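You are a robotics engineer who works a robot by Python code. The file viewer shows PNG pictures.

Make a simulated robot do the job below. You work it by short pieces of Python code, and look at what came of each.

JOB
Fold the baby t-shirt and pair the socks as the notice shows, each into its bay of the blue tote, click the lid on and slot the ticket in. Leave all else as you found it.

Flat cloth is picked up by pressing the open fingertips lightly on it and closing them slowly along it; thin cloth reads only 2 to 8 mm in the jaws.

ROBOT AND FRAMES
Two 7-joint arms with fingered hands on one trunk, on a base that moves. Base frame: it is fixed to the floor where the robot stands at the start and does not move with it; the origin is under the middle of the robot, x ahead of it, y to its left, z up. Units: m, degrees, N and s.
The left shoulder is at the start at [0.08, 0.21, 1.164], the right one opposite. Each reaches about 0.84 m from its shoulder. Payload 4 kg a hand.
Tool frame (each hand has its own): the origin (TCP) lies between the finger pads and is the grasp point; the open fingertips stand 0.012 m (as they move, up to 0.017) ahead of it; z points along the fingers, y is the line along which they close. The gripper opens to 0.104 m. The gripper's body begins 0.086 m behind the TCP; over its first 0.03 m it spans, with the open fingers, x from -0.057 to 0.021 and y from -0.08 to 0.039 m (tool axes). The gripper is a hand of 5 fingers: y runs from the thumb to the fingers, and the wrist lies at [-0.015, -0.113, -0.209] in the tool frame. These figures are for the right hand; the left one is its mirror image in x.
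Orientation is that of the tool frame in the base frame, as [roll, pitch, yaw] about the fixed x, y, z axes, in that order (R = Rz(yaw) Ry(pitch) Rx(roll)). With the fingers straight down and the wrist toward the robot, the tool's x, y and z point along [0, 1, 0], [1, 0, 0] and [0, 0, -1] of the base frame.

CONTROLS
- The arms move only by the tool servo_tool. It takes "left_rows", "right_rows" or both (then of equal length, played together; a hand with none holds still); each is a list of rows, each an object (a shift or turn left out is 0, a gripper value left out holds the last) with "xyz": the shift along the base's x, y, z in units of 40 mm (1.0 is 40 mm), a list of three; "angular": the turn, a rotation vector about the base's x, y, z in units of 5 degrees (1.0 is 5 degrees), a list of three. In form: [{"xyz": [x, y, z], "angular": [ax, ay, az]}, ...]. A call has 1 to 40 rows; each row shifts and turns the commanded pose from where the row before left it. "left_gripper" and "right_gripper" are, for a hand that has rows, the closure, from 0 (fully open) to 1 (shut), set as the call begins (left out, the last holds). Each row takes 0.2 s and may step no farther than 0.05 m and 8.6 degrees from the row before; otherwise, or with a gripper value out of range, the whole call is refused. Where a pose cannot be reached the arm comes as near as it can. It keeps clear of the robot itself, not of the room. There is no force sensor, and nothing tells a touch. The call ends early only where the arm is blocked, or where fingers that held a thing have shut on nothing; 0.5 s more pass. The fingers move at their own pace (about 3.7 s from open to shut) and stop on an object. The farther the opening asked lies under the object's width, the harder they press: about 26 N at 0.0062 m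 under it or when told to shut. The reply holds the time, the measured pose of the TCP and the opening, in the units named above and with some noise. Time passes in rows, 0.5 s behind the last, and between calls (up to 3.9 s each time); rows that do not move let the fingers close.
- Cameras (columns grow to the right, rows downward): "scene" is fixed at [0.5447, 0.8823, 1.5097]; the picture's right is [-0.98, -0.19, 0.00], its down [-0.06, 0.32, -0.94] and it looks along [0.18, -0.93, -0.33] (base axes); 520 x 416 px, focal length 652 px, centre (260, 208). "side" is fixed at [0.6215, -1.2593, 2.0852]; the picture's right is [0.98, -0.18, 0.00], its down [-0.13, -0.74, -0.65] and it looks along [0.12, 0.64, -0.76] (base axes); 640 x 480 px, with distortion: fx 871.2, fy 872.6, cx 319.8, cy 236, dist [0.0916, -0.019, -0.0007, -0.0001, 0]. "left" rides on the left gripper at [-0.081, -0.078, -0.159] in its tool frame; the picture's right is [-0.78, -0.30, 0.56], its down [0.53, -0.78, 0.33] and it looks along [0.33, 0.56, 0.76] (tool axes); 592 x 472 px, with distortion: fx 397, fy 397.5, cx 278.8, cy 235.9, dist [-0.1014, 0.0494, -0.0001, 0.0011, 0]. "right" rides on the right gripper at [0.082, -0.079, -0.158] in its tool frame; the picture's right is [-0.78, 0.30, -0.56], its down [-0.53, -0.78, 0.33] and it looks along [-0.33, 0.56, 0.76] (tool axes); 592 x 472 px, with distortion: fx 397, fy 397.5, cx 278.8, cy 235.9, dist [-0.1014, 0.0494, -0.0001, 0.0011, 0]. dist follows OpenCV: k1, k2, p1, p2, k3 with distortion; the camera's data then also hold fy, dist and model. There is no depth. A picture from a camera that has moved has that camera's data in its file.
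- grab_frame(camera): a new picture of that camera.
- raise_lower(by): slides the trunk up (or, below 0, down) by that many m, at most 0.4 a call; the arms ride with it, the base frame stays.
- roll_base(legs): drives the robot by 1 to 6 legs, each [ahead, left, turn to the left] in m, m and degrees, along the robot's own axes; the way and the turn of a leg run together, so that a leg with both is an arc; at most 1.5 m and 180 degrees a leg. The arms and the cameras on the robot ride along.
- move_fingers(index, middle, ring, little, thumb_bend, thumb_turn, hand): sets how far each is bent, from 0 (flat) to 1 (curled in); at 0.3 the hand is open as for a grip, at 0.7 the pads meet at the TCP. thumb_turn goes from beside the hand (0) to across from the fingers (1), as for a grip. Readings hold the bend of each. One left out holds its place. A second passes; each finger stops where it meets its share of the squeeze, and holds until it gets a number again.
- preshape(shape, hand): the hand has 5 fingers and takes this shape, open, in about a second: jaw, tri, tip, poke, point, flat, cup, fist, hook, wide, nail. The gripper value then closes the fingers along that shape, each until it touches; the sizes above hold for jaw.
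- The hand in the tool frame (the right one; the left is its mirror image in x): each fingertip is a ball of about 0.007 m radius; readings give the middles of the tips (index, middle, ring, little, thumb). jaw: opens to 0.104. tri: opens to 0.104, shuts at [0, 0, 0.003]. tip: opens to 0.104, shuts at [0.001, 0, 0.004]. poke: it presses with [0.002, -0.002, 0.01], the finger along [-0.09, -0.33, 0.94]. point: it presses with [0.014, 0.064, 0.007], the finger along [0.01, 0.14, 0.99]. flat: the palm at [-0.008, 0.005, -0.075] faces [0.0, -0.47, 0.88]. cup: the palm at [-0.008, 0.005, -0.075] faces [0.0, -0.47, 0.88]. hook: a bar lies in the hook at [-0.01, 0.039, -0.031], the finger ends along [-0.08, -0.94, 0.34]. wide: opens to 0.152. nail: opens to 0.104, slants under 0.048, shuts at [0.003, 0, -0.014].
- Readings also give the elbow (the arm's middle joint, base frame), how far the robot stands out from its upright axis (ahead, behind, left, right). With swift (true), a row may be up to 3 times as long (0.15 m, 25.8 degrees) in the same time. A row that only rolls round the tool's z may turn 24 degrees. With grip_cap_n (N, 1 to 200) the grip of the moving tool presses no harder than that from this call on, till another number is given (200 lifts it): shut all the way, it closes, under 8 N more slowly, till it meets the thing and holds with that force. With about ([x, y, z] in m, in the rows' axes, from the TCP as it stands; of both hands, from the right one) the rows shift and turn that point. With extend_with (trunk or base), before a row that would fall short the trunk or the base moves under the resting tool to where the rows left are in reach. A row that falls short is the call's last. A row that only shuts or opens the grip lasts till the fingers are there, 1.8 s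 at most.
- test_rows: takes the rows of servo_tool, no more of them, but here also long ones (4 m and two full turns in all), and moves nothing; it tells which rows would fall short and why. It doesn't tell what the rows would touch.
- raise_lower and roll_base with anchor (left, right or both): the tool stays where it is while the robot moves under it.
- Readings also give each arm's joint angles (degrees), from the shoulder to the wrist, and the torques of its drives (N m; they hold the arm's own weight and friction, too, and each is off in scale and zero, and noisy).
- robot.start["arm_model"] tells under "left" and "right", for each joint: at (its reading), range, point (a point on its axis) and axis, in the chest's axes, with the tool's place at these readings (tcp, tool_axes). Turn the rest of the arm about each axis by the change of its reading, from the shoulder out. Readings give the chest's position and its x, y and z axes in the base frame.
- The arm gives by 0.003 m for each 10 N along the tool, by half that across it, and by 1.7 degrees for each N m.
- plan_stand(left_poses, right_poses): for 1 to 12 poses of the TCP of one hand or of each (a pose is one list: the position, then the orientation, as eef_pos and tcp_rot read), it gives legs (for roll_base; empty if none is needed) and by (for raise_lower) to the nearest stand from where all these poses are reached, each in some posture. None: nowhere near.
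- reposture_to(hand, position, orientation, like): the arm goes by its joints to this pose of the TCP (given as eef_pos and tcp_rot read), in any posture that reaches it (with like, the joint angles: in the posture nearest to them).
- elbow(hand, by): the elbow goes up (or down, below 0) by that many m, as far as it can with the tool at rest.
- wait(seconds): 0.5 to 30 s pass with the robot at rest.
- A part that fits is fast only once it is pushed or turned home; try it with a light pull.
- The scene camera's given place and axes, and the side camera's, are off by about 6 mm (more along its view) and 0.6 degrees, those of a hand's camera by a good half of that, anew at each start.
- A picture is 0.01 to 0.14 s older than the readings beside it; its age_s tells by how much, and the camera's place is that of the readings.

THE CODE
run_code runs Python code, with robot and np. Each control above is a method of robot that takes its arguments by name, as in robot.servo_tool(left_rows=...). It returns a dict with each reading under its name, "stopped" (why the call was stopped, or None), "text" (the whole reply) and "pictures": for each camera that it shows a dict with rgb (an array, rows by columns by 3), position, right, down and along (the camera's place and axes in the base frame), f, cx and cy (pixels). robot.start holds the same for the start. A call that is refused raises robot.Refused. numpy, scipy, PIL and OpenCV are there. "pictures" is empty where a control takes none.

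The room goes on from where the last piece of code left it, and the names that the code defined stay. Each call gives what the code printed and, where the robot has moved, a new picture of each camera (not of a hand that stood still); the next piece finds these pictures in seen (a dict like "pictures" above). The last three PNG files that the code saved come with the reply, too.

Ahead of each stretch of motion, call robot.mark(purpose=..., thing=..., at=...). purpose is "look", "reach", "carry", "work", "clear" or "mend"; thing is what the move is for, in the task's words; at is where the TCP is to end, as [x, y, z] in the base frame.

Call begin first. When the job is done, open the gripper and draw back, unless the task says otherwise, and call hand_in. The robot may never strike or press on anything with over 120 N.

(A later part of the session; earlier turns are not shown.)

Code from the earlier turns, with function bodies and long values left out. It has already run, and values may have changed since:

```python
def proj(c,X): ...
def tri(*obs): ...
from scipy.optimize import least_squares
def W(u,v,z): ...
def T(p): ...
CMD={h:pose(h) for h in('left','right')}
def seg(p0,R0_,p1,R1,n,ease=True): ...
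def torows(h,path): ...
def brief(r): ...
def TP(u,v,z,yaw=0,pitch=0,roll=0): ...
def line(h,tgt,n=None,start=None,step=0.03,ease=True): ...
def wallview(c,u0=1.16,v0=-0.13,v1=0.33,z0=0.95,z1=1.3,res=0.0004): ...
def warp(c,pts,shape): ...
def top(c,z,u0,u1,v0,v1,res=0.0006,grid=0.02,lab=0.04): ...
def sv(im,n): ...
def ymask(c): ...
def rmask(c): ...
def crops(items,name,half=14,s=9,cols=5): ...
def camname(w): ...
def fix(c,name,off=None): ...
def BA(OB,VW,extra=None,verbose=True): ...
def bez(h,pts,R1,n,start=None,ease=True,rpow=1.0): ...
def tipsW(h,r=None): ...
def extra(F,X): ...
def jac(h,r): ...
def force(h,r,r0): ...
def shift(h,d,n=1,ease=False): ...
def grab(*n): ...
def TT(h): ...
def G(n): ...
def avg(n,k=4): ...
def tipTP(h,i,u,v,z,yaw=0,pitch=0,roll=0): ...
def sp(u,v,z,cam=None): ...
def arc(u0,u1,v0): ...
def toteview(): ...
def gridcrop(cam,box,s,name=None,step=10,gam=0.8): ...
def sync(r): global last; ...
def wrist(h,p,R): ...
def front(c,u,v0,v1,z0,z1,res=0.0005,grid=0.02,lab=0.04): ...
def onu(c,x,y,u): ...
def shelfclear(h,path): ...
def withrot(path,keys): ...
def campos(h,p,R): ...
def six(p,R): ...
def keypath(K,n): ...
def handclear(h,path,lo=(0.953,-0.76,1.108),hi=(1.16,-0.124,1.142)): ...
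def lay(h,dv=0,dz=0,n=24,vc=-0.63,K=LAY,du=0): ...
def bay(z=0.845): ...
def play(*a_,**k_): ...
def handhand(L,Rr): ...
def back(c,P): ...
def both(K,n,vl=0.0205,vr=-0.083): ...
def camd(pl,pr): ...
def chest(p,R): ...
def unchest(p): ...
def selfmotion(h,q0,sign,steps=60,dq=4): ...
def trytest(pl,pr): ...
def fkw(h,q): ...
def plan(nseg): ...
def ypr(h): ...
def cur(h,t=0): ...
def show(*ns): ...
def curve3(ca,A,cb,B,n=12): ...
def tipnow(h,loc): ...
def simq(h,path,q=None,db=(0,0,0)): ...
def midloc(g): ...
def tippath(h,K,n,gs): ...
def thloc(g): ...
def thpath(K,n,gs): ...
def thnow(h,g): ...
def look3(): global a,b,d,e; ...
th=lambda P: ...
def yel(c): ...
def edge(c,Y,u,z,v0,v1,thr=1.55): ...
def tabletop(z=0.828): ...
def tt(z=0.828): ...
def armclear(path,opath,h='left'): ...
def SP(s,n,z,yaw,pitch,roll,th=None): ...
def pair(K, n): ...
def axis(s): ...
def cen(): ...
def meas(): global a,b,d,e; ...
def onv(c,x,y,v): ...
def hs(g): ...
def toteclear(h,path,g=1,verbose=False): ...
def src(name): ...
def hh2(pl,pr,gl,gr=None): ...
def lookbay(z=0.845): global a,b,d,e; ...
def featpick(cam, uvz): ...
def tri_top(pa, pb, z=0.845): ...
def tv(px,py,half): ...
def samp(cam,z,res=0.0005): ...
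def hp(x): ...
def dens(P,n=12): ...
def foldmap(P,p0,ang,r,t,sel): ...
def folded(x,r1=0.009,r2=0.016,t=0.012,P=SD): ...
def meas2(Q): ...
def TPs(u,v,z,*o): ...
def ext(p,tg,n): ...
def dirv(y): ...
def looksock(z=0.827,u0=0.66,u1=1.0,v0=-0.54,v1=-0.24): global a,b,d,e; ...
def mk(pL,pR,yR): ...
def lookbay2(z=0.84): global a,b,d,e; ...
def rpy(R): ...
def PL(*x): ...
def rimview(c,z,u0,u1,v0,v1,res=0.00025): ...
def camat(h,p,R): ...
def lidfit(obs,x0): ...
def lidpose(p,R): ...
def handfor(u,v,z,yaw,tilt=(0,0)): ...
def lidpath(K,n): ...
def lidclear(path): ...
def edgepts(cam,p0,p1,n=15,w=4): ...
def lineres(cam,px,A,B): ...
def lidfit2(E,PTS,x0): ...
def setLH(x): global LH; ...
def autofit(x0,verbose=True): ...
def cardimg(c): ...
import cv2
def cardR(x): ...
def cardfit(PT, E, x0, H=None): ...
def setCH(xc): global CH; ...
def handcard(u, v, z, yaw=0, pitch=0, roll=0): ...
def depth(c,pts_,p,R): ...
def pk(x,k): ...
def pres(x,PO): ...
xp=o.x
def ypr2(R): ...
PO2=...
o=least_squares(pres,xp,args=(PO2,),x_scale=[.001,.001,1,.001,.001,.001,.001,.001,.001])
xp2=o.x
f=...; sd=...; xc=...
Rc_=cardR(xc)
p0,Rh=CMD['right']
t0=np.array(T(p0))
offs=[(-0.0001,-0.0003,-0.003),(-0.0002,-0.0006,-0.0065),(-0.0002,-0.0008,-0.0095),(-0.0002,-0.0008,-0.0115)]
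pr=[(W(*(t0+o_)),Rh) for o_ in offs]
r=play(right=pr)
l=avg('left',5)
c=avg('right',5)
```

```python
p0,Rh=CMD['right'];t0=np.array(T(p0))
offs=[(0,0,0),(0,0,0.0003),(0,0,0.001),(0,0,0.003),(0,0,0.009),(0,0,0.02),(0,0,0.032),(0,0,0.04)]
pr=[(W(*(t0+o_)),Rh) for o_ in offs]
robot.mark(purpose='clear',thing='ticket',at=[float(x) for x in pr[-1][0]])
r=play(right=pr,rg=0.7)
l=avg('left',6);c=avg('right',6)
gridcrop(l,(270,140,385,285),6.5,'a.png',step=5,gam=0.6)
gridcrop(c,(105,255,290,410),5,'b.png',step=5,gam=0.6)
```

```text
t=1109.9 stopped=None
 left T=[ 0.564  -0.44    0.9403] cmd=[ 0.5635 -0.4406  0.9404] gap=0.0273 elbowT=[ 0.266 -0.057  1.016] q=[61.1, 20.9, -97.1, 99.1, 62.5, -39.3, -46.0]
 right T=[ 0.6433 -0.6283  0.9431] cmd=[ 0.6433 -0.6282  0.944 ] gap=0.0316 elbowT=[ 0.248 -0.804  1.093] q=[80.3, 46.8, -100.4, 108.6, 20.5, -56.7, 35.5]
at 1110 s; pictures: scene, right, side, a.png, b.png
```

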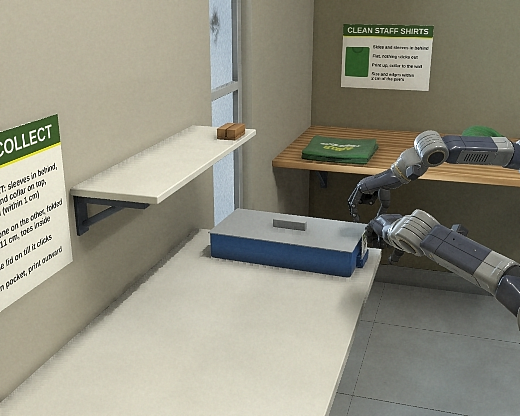

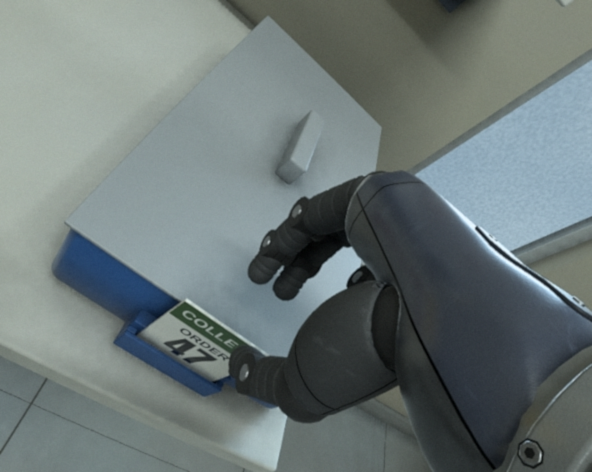

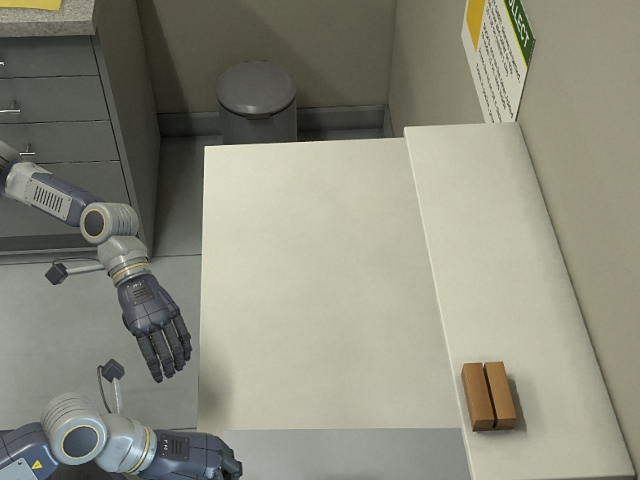

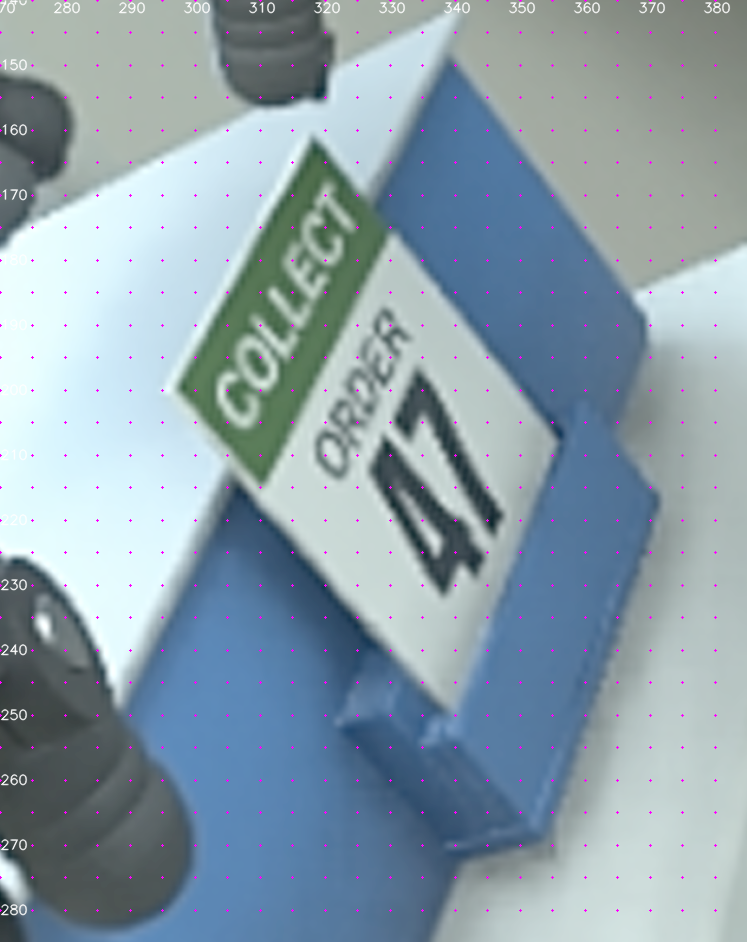

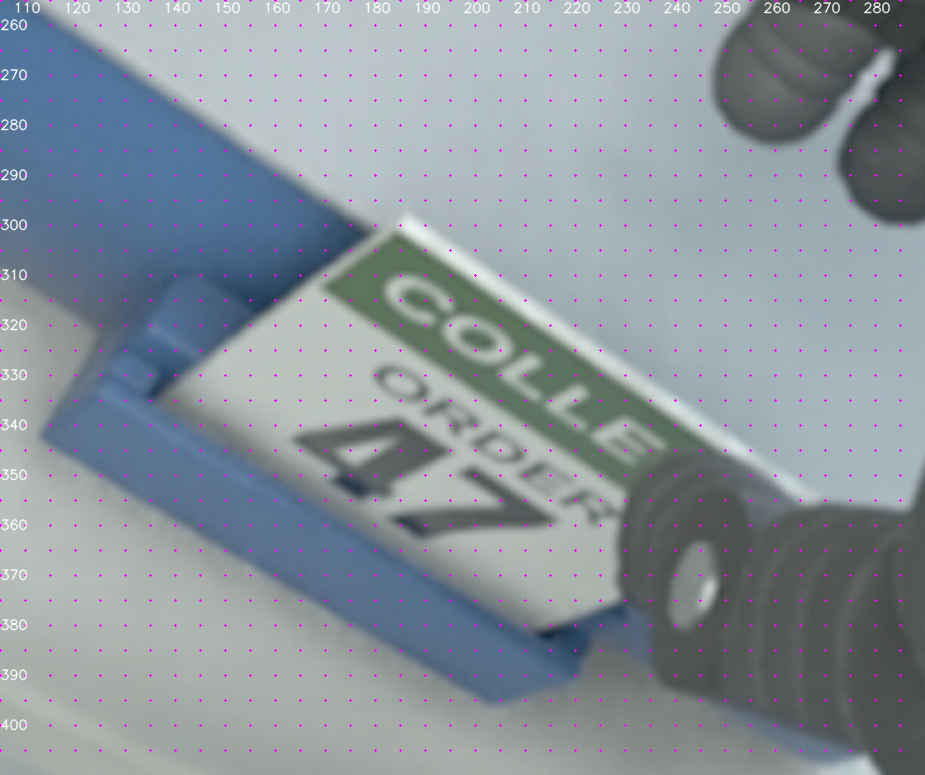

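```python
xc2,f,sd=cardfit([(c,'TL',(184.8,300.8),1),(c,'GL',(168.8,312.3),0.7),(l,'TL',(296.6,199.7),1),(l,'GL',(310,215.3),1),(l,'TR',(318,161),1),(l,'GR',(330.2,175.8),1)],[(l,'TL','BL',(338.5,249)),(l,'TR','BR',(356,207)),(c,'TL','BL',(138,333.5)),(c,'TR','BR',(216,381))],[0.642,-0.628,0.912,-3,0,0,0.084],H=0.0839)
print(np.round(xc2,4),np.round(f,2))
Rc_=cardR(xc2)
for y in(0.03,0,-0.03):print(np.round(T(W(*xc2[:3])+Rc_@np.array([0.001,y,-0.0839])),4))
print('pocket',np.round(xp2,4))
def ov(cam,box,s,name):
    t=gridcrop(cam,box,s,None,step=100,gam=0.55)
    P=[W(*xc2[:3])+Rc_@np.array([0,y,z]) for y,z in[(0.03,0),(-0.03,0),(-0.03,-0.0839),(0.03,-0.0839)]]
    q=np.asarray(proj(cam,np.array(P)))[:,:2]
    cv2.polylines(t,[((q-box[:2])*s).astype(np.int32)],True,(255,0,0),1,cv2.LINE_AA);sv(t,name)
ov(l,(315,235,365,280),18,'a.png')
print(np.round(T(onv(l,351,267.2,-0.5895)),4),np.round(T(onv(l,353.2,269.5,-0.5895)),4))
```

```text
[ 0.6432 -0.6274  0.9124 -3.3353  0.6446  0.2883  0.087 ] [ 0.05 -1.12 -0.07 -0.55  0.66 -0.02  0.7  -0.15  0.88 -0.37  0.45 -0.5  -1.14  0.04 -0.39  1.32  0.  ]
[ 0.645  -0.597   0.8287]
[ 0.6432 -0.6269  0.8285]
[ 0.6415 -0.6569  0.8284]
pocket [ 0.6452 -0.6269 -3.1729  0.0026  0.0043  0.0326  0.8553  0.8477  0.8258]
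[ 0.7033 -0.5151  0.8283] [ 0.7031 -0.5151  0.8248]
at 1110 s; pictures: a.png
```

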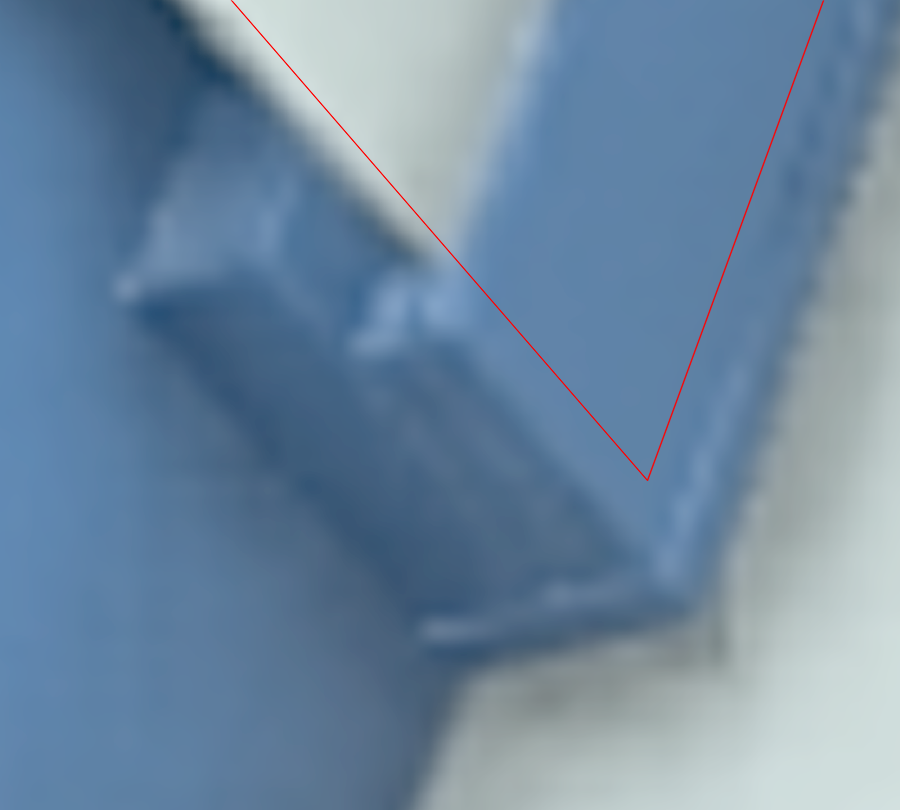

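```python
n=8
pr=keypath([cur('right'),(3,0.632,-0.630,0.99,1,12,-1),(8,0.565,-0.635,1.06,2,20,0)],n)
pl=line('left',TP(0.525,-0.36,1.0,-58,30,0),n=n)
print(len(pr),len(pl),trytest(pl,pr),hh2(pl,pr,0.0,0.0))
```

```text
8 8 every row is in reach 0.0904
at 1110 s; pictures: scene, side
```

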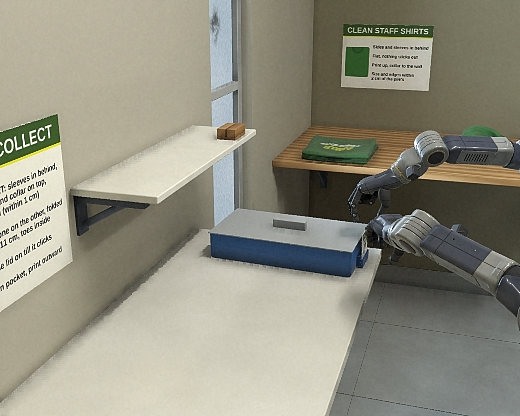

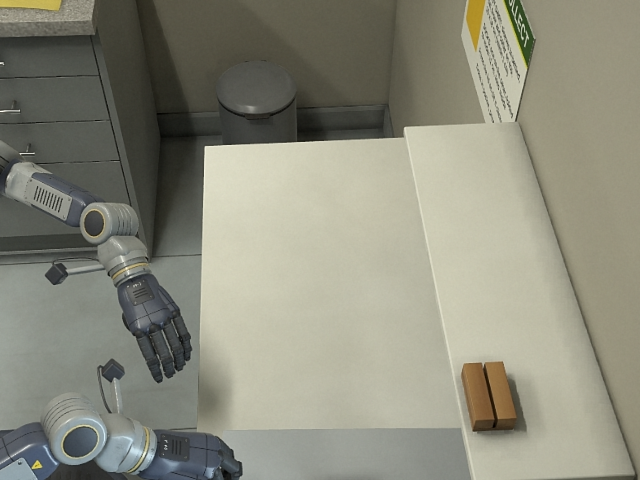

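```python
robot.mark(purpose='clear',thing='ticket',at=[float(x) for x in pr[-1][0]])
r=play(left=pl,right=pr,lg=0.0,rg=0.0)
sc=avg('scene',6)
gridcrop(sc,(195,195,395,295),5,'a.png',step=100,gam=0.8)
s0=robot.start['pictures']['scene']
sv(np.hstack([np.asarray(s0['rgb']),sc['rgb']]),'b.png')
s0=robot.start['pictures']['side']
sv(np.hstack([np.asarray(s0['rgb']),avg('side',3)['rgb']]),'c.png')
```

```text
t=1112.1 stopped=None
 left T=[ 0.5254 -0.3597  1.0002] cmd=[ 0.525 -0.36   1.   ] gap=0.098 elbowT=[0.21  0.013 1.053] q=[91.1, 34.2, -119.6, 120.7, 58.4, -38.3, -31.0]
 right T=[ 0.5658 -0.6349  1.0595] cmd=[ 0.565 -0.635  1.06 ] gap=0.1029 elbowT=[ 0.15  -0.813  1.121] q=[104.8, 53.4, -104.6, 135.8, 25.6, -56.5, 33.1]
at 1114 s; pictures: scene, right, left, side, a.png, b.png, c.png
```

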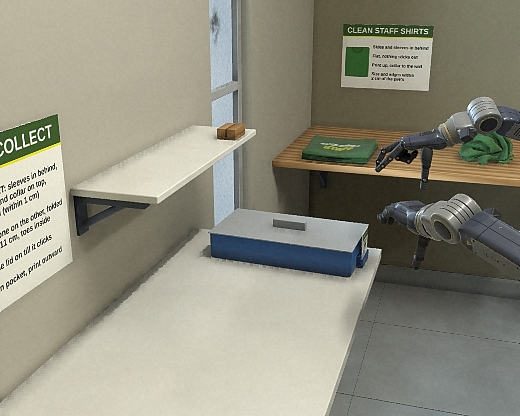

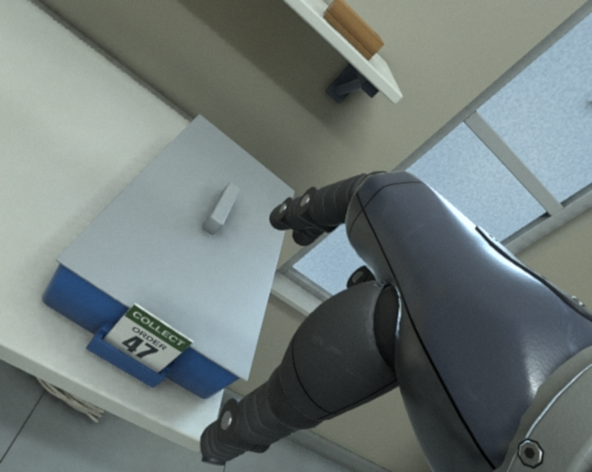

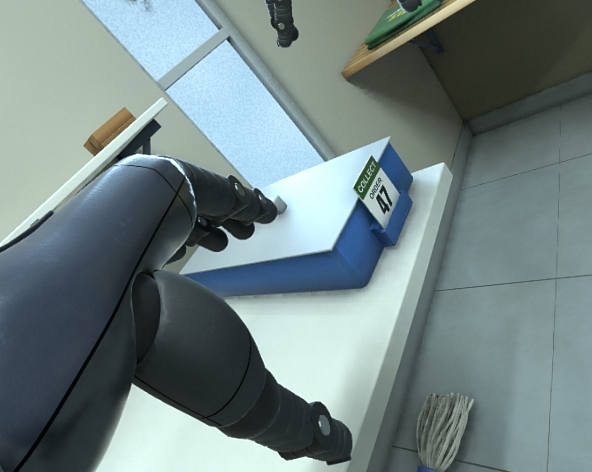

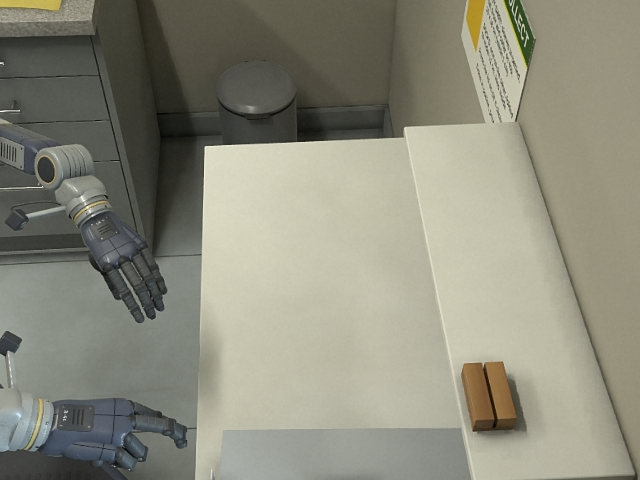

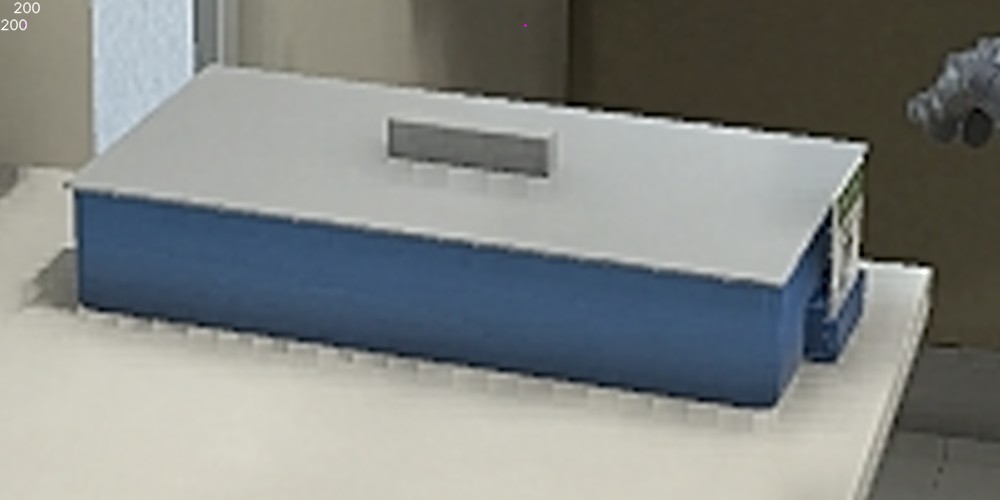

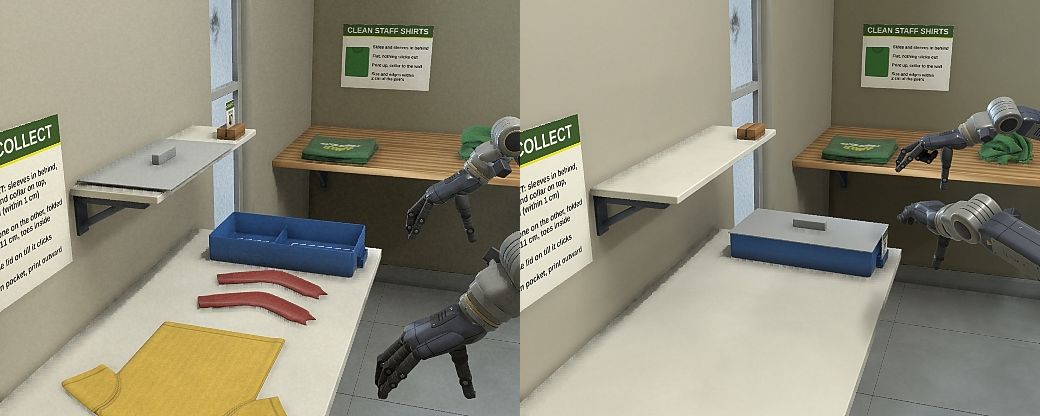

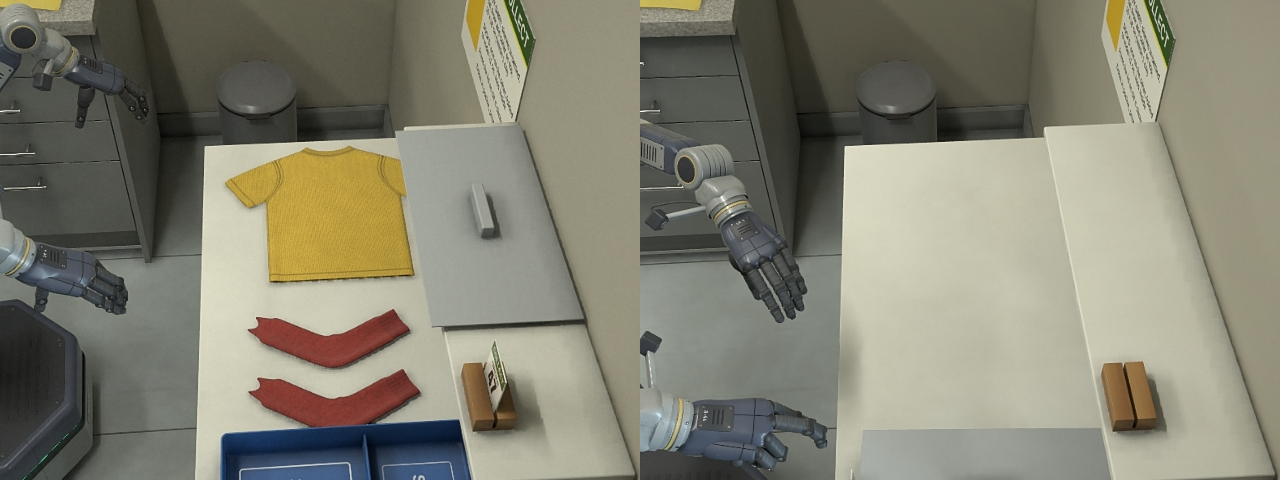

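Request:
hand_in()

```text
Handed in.
```

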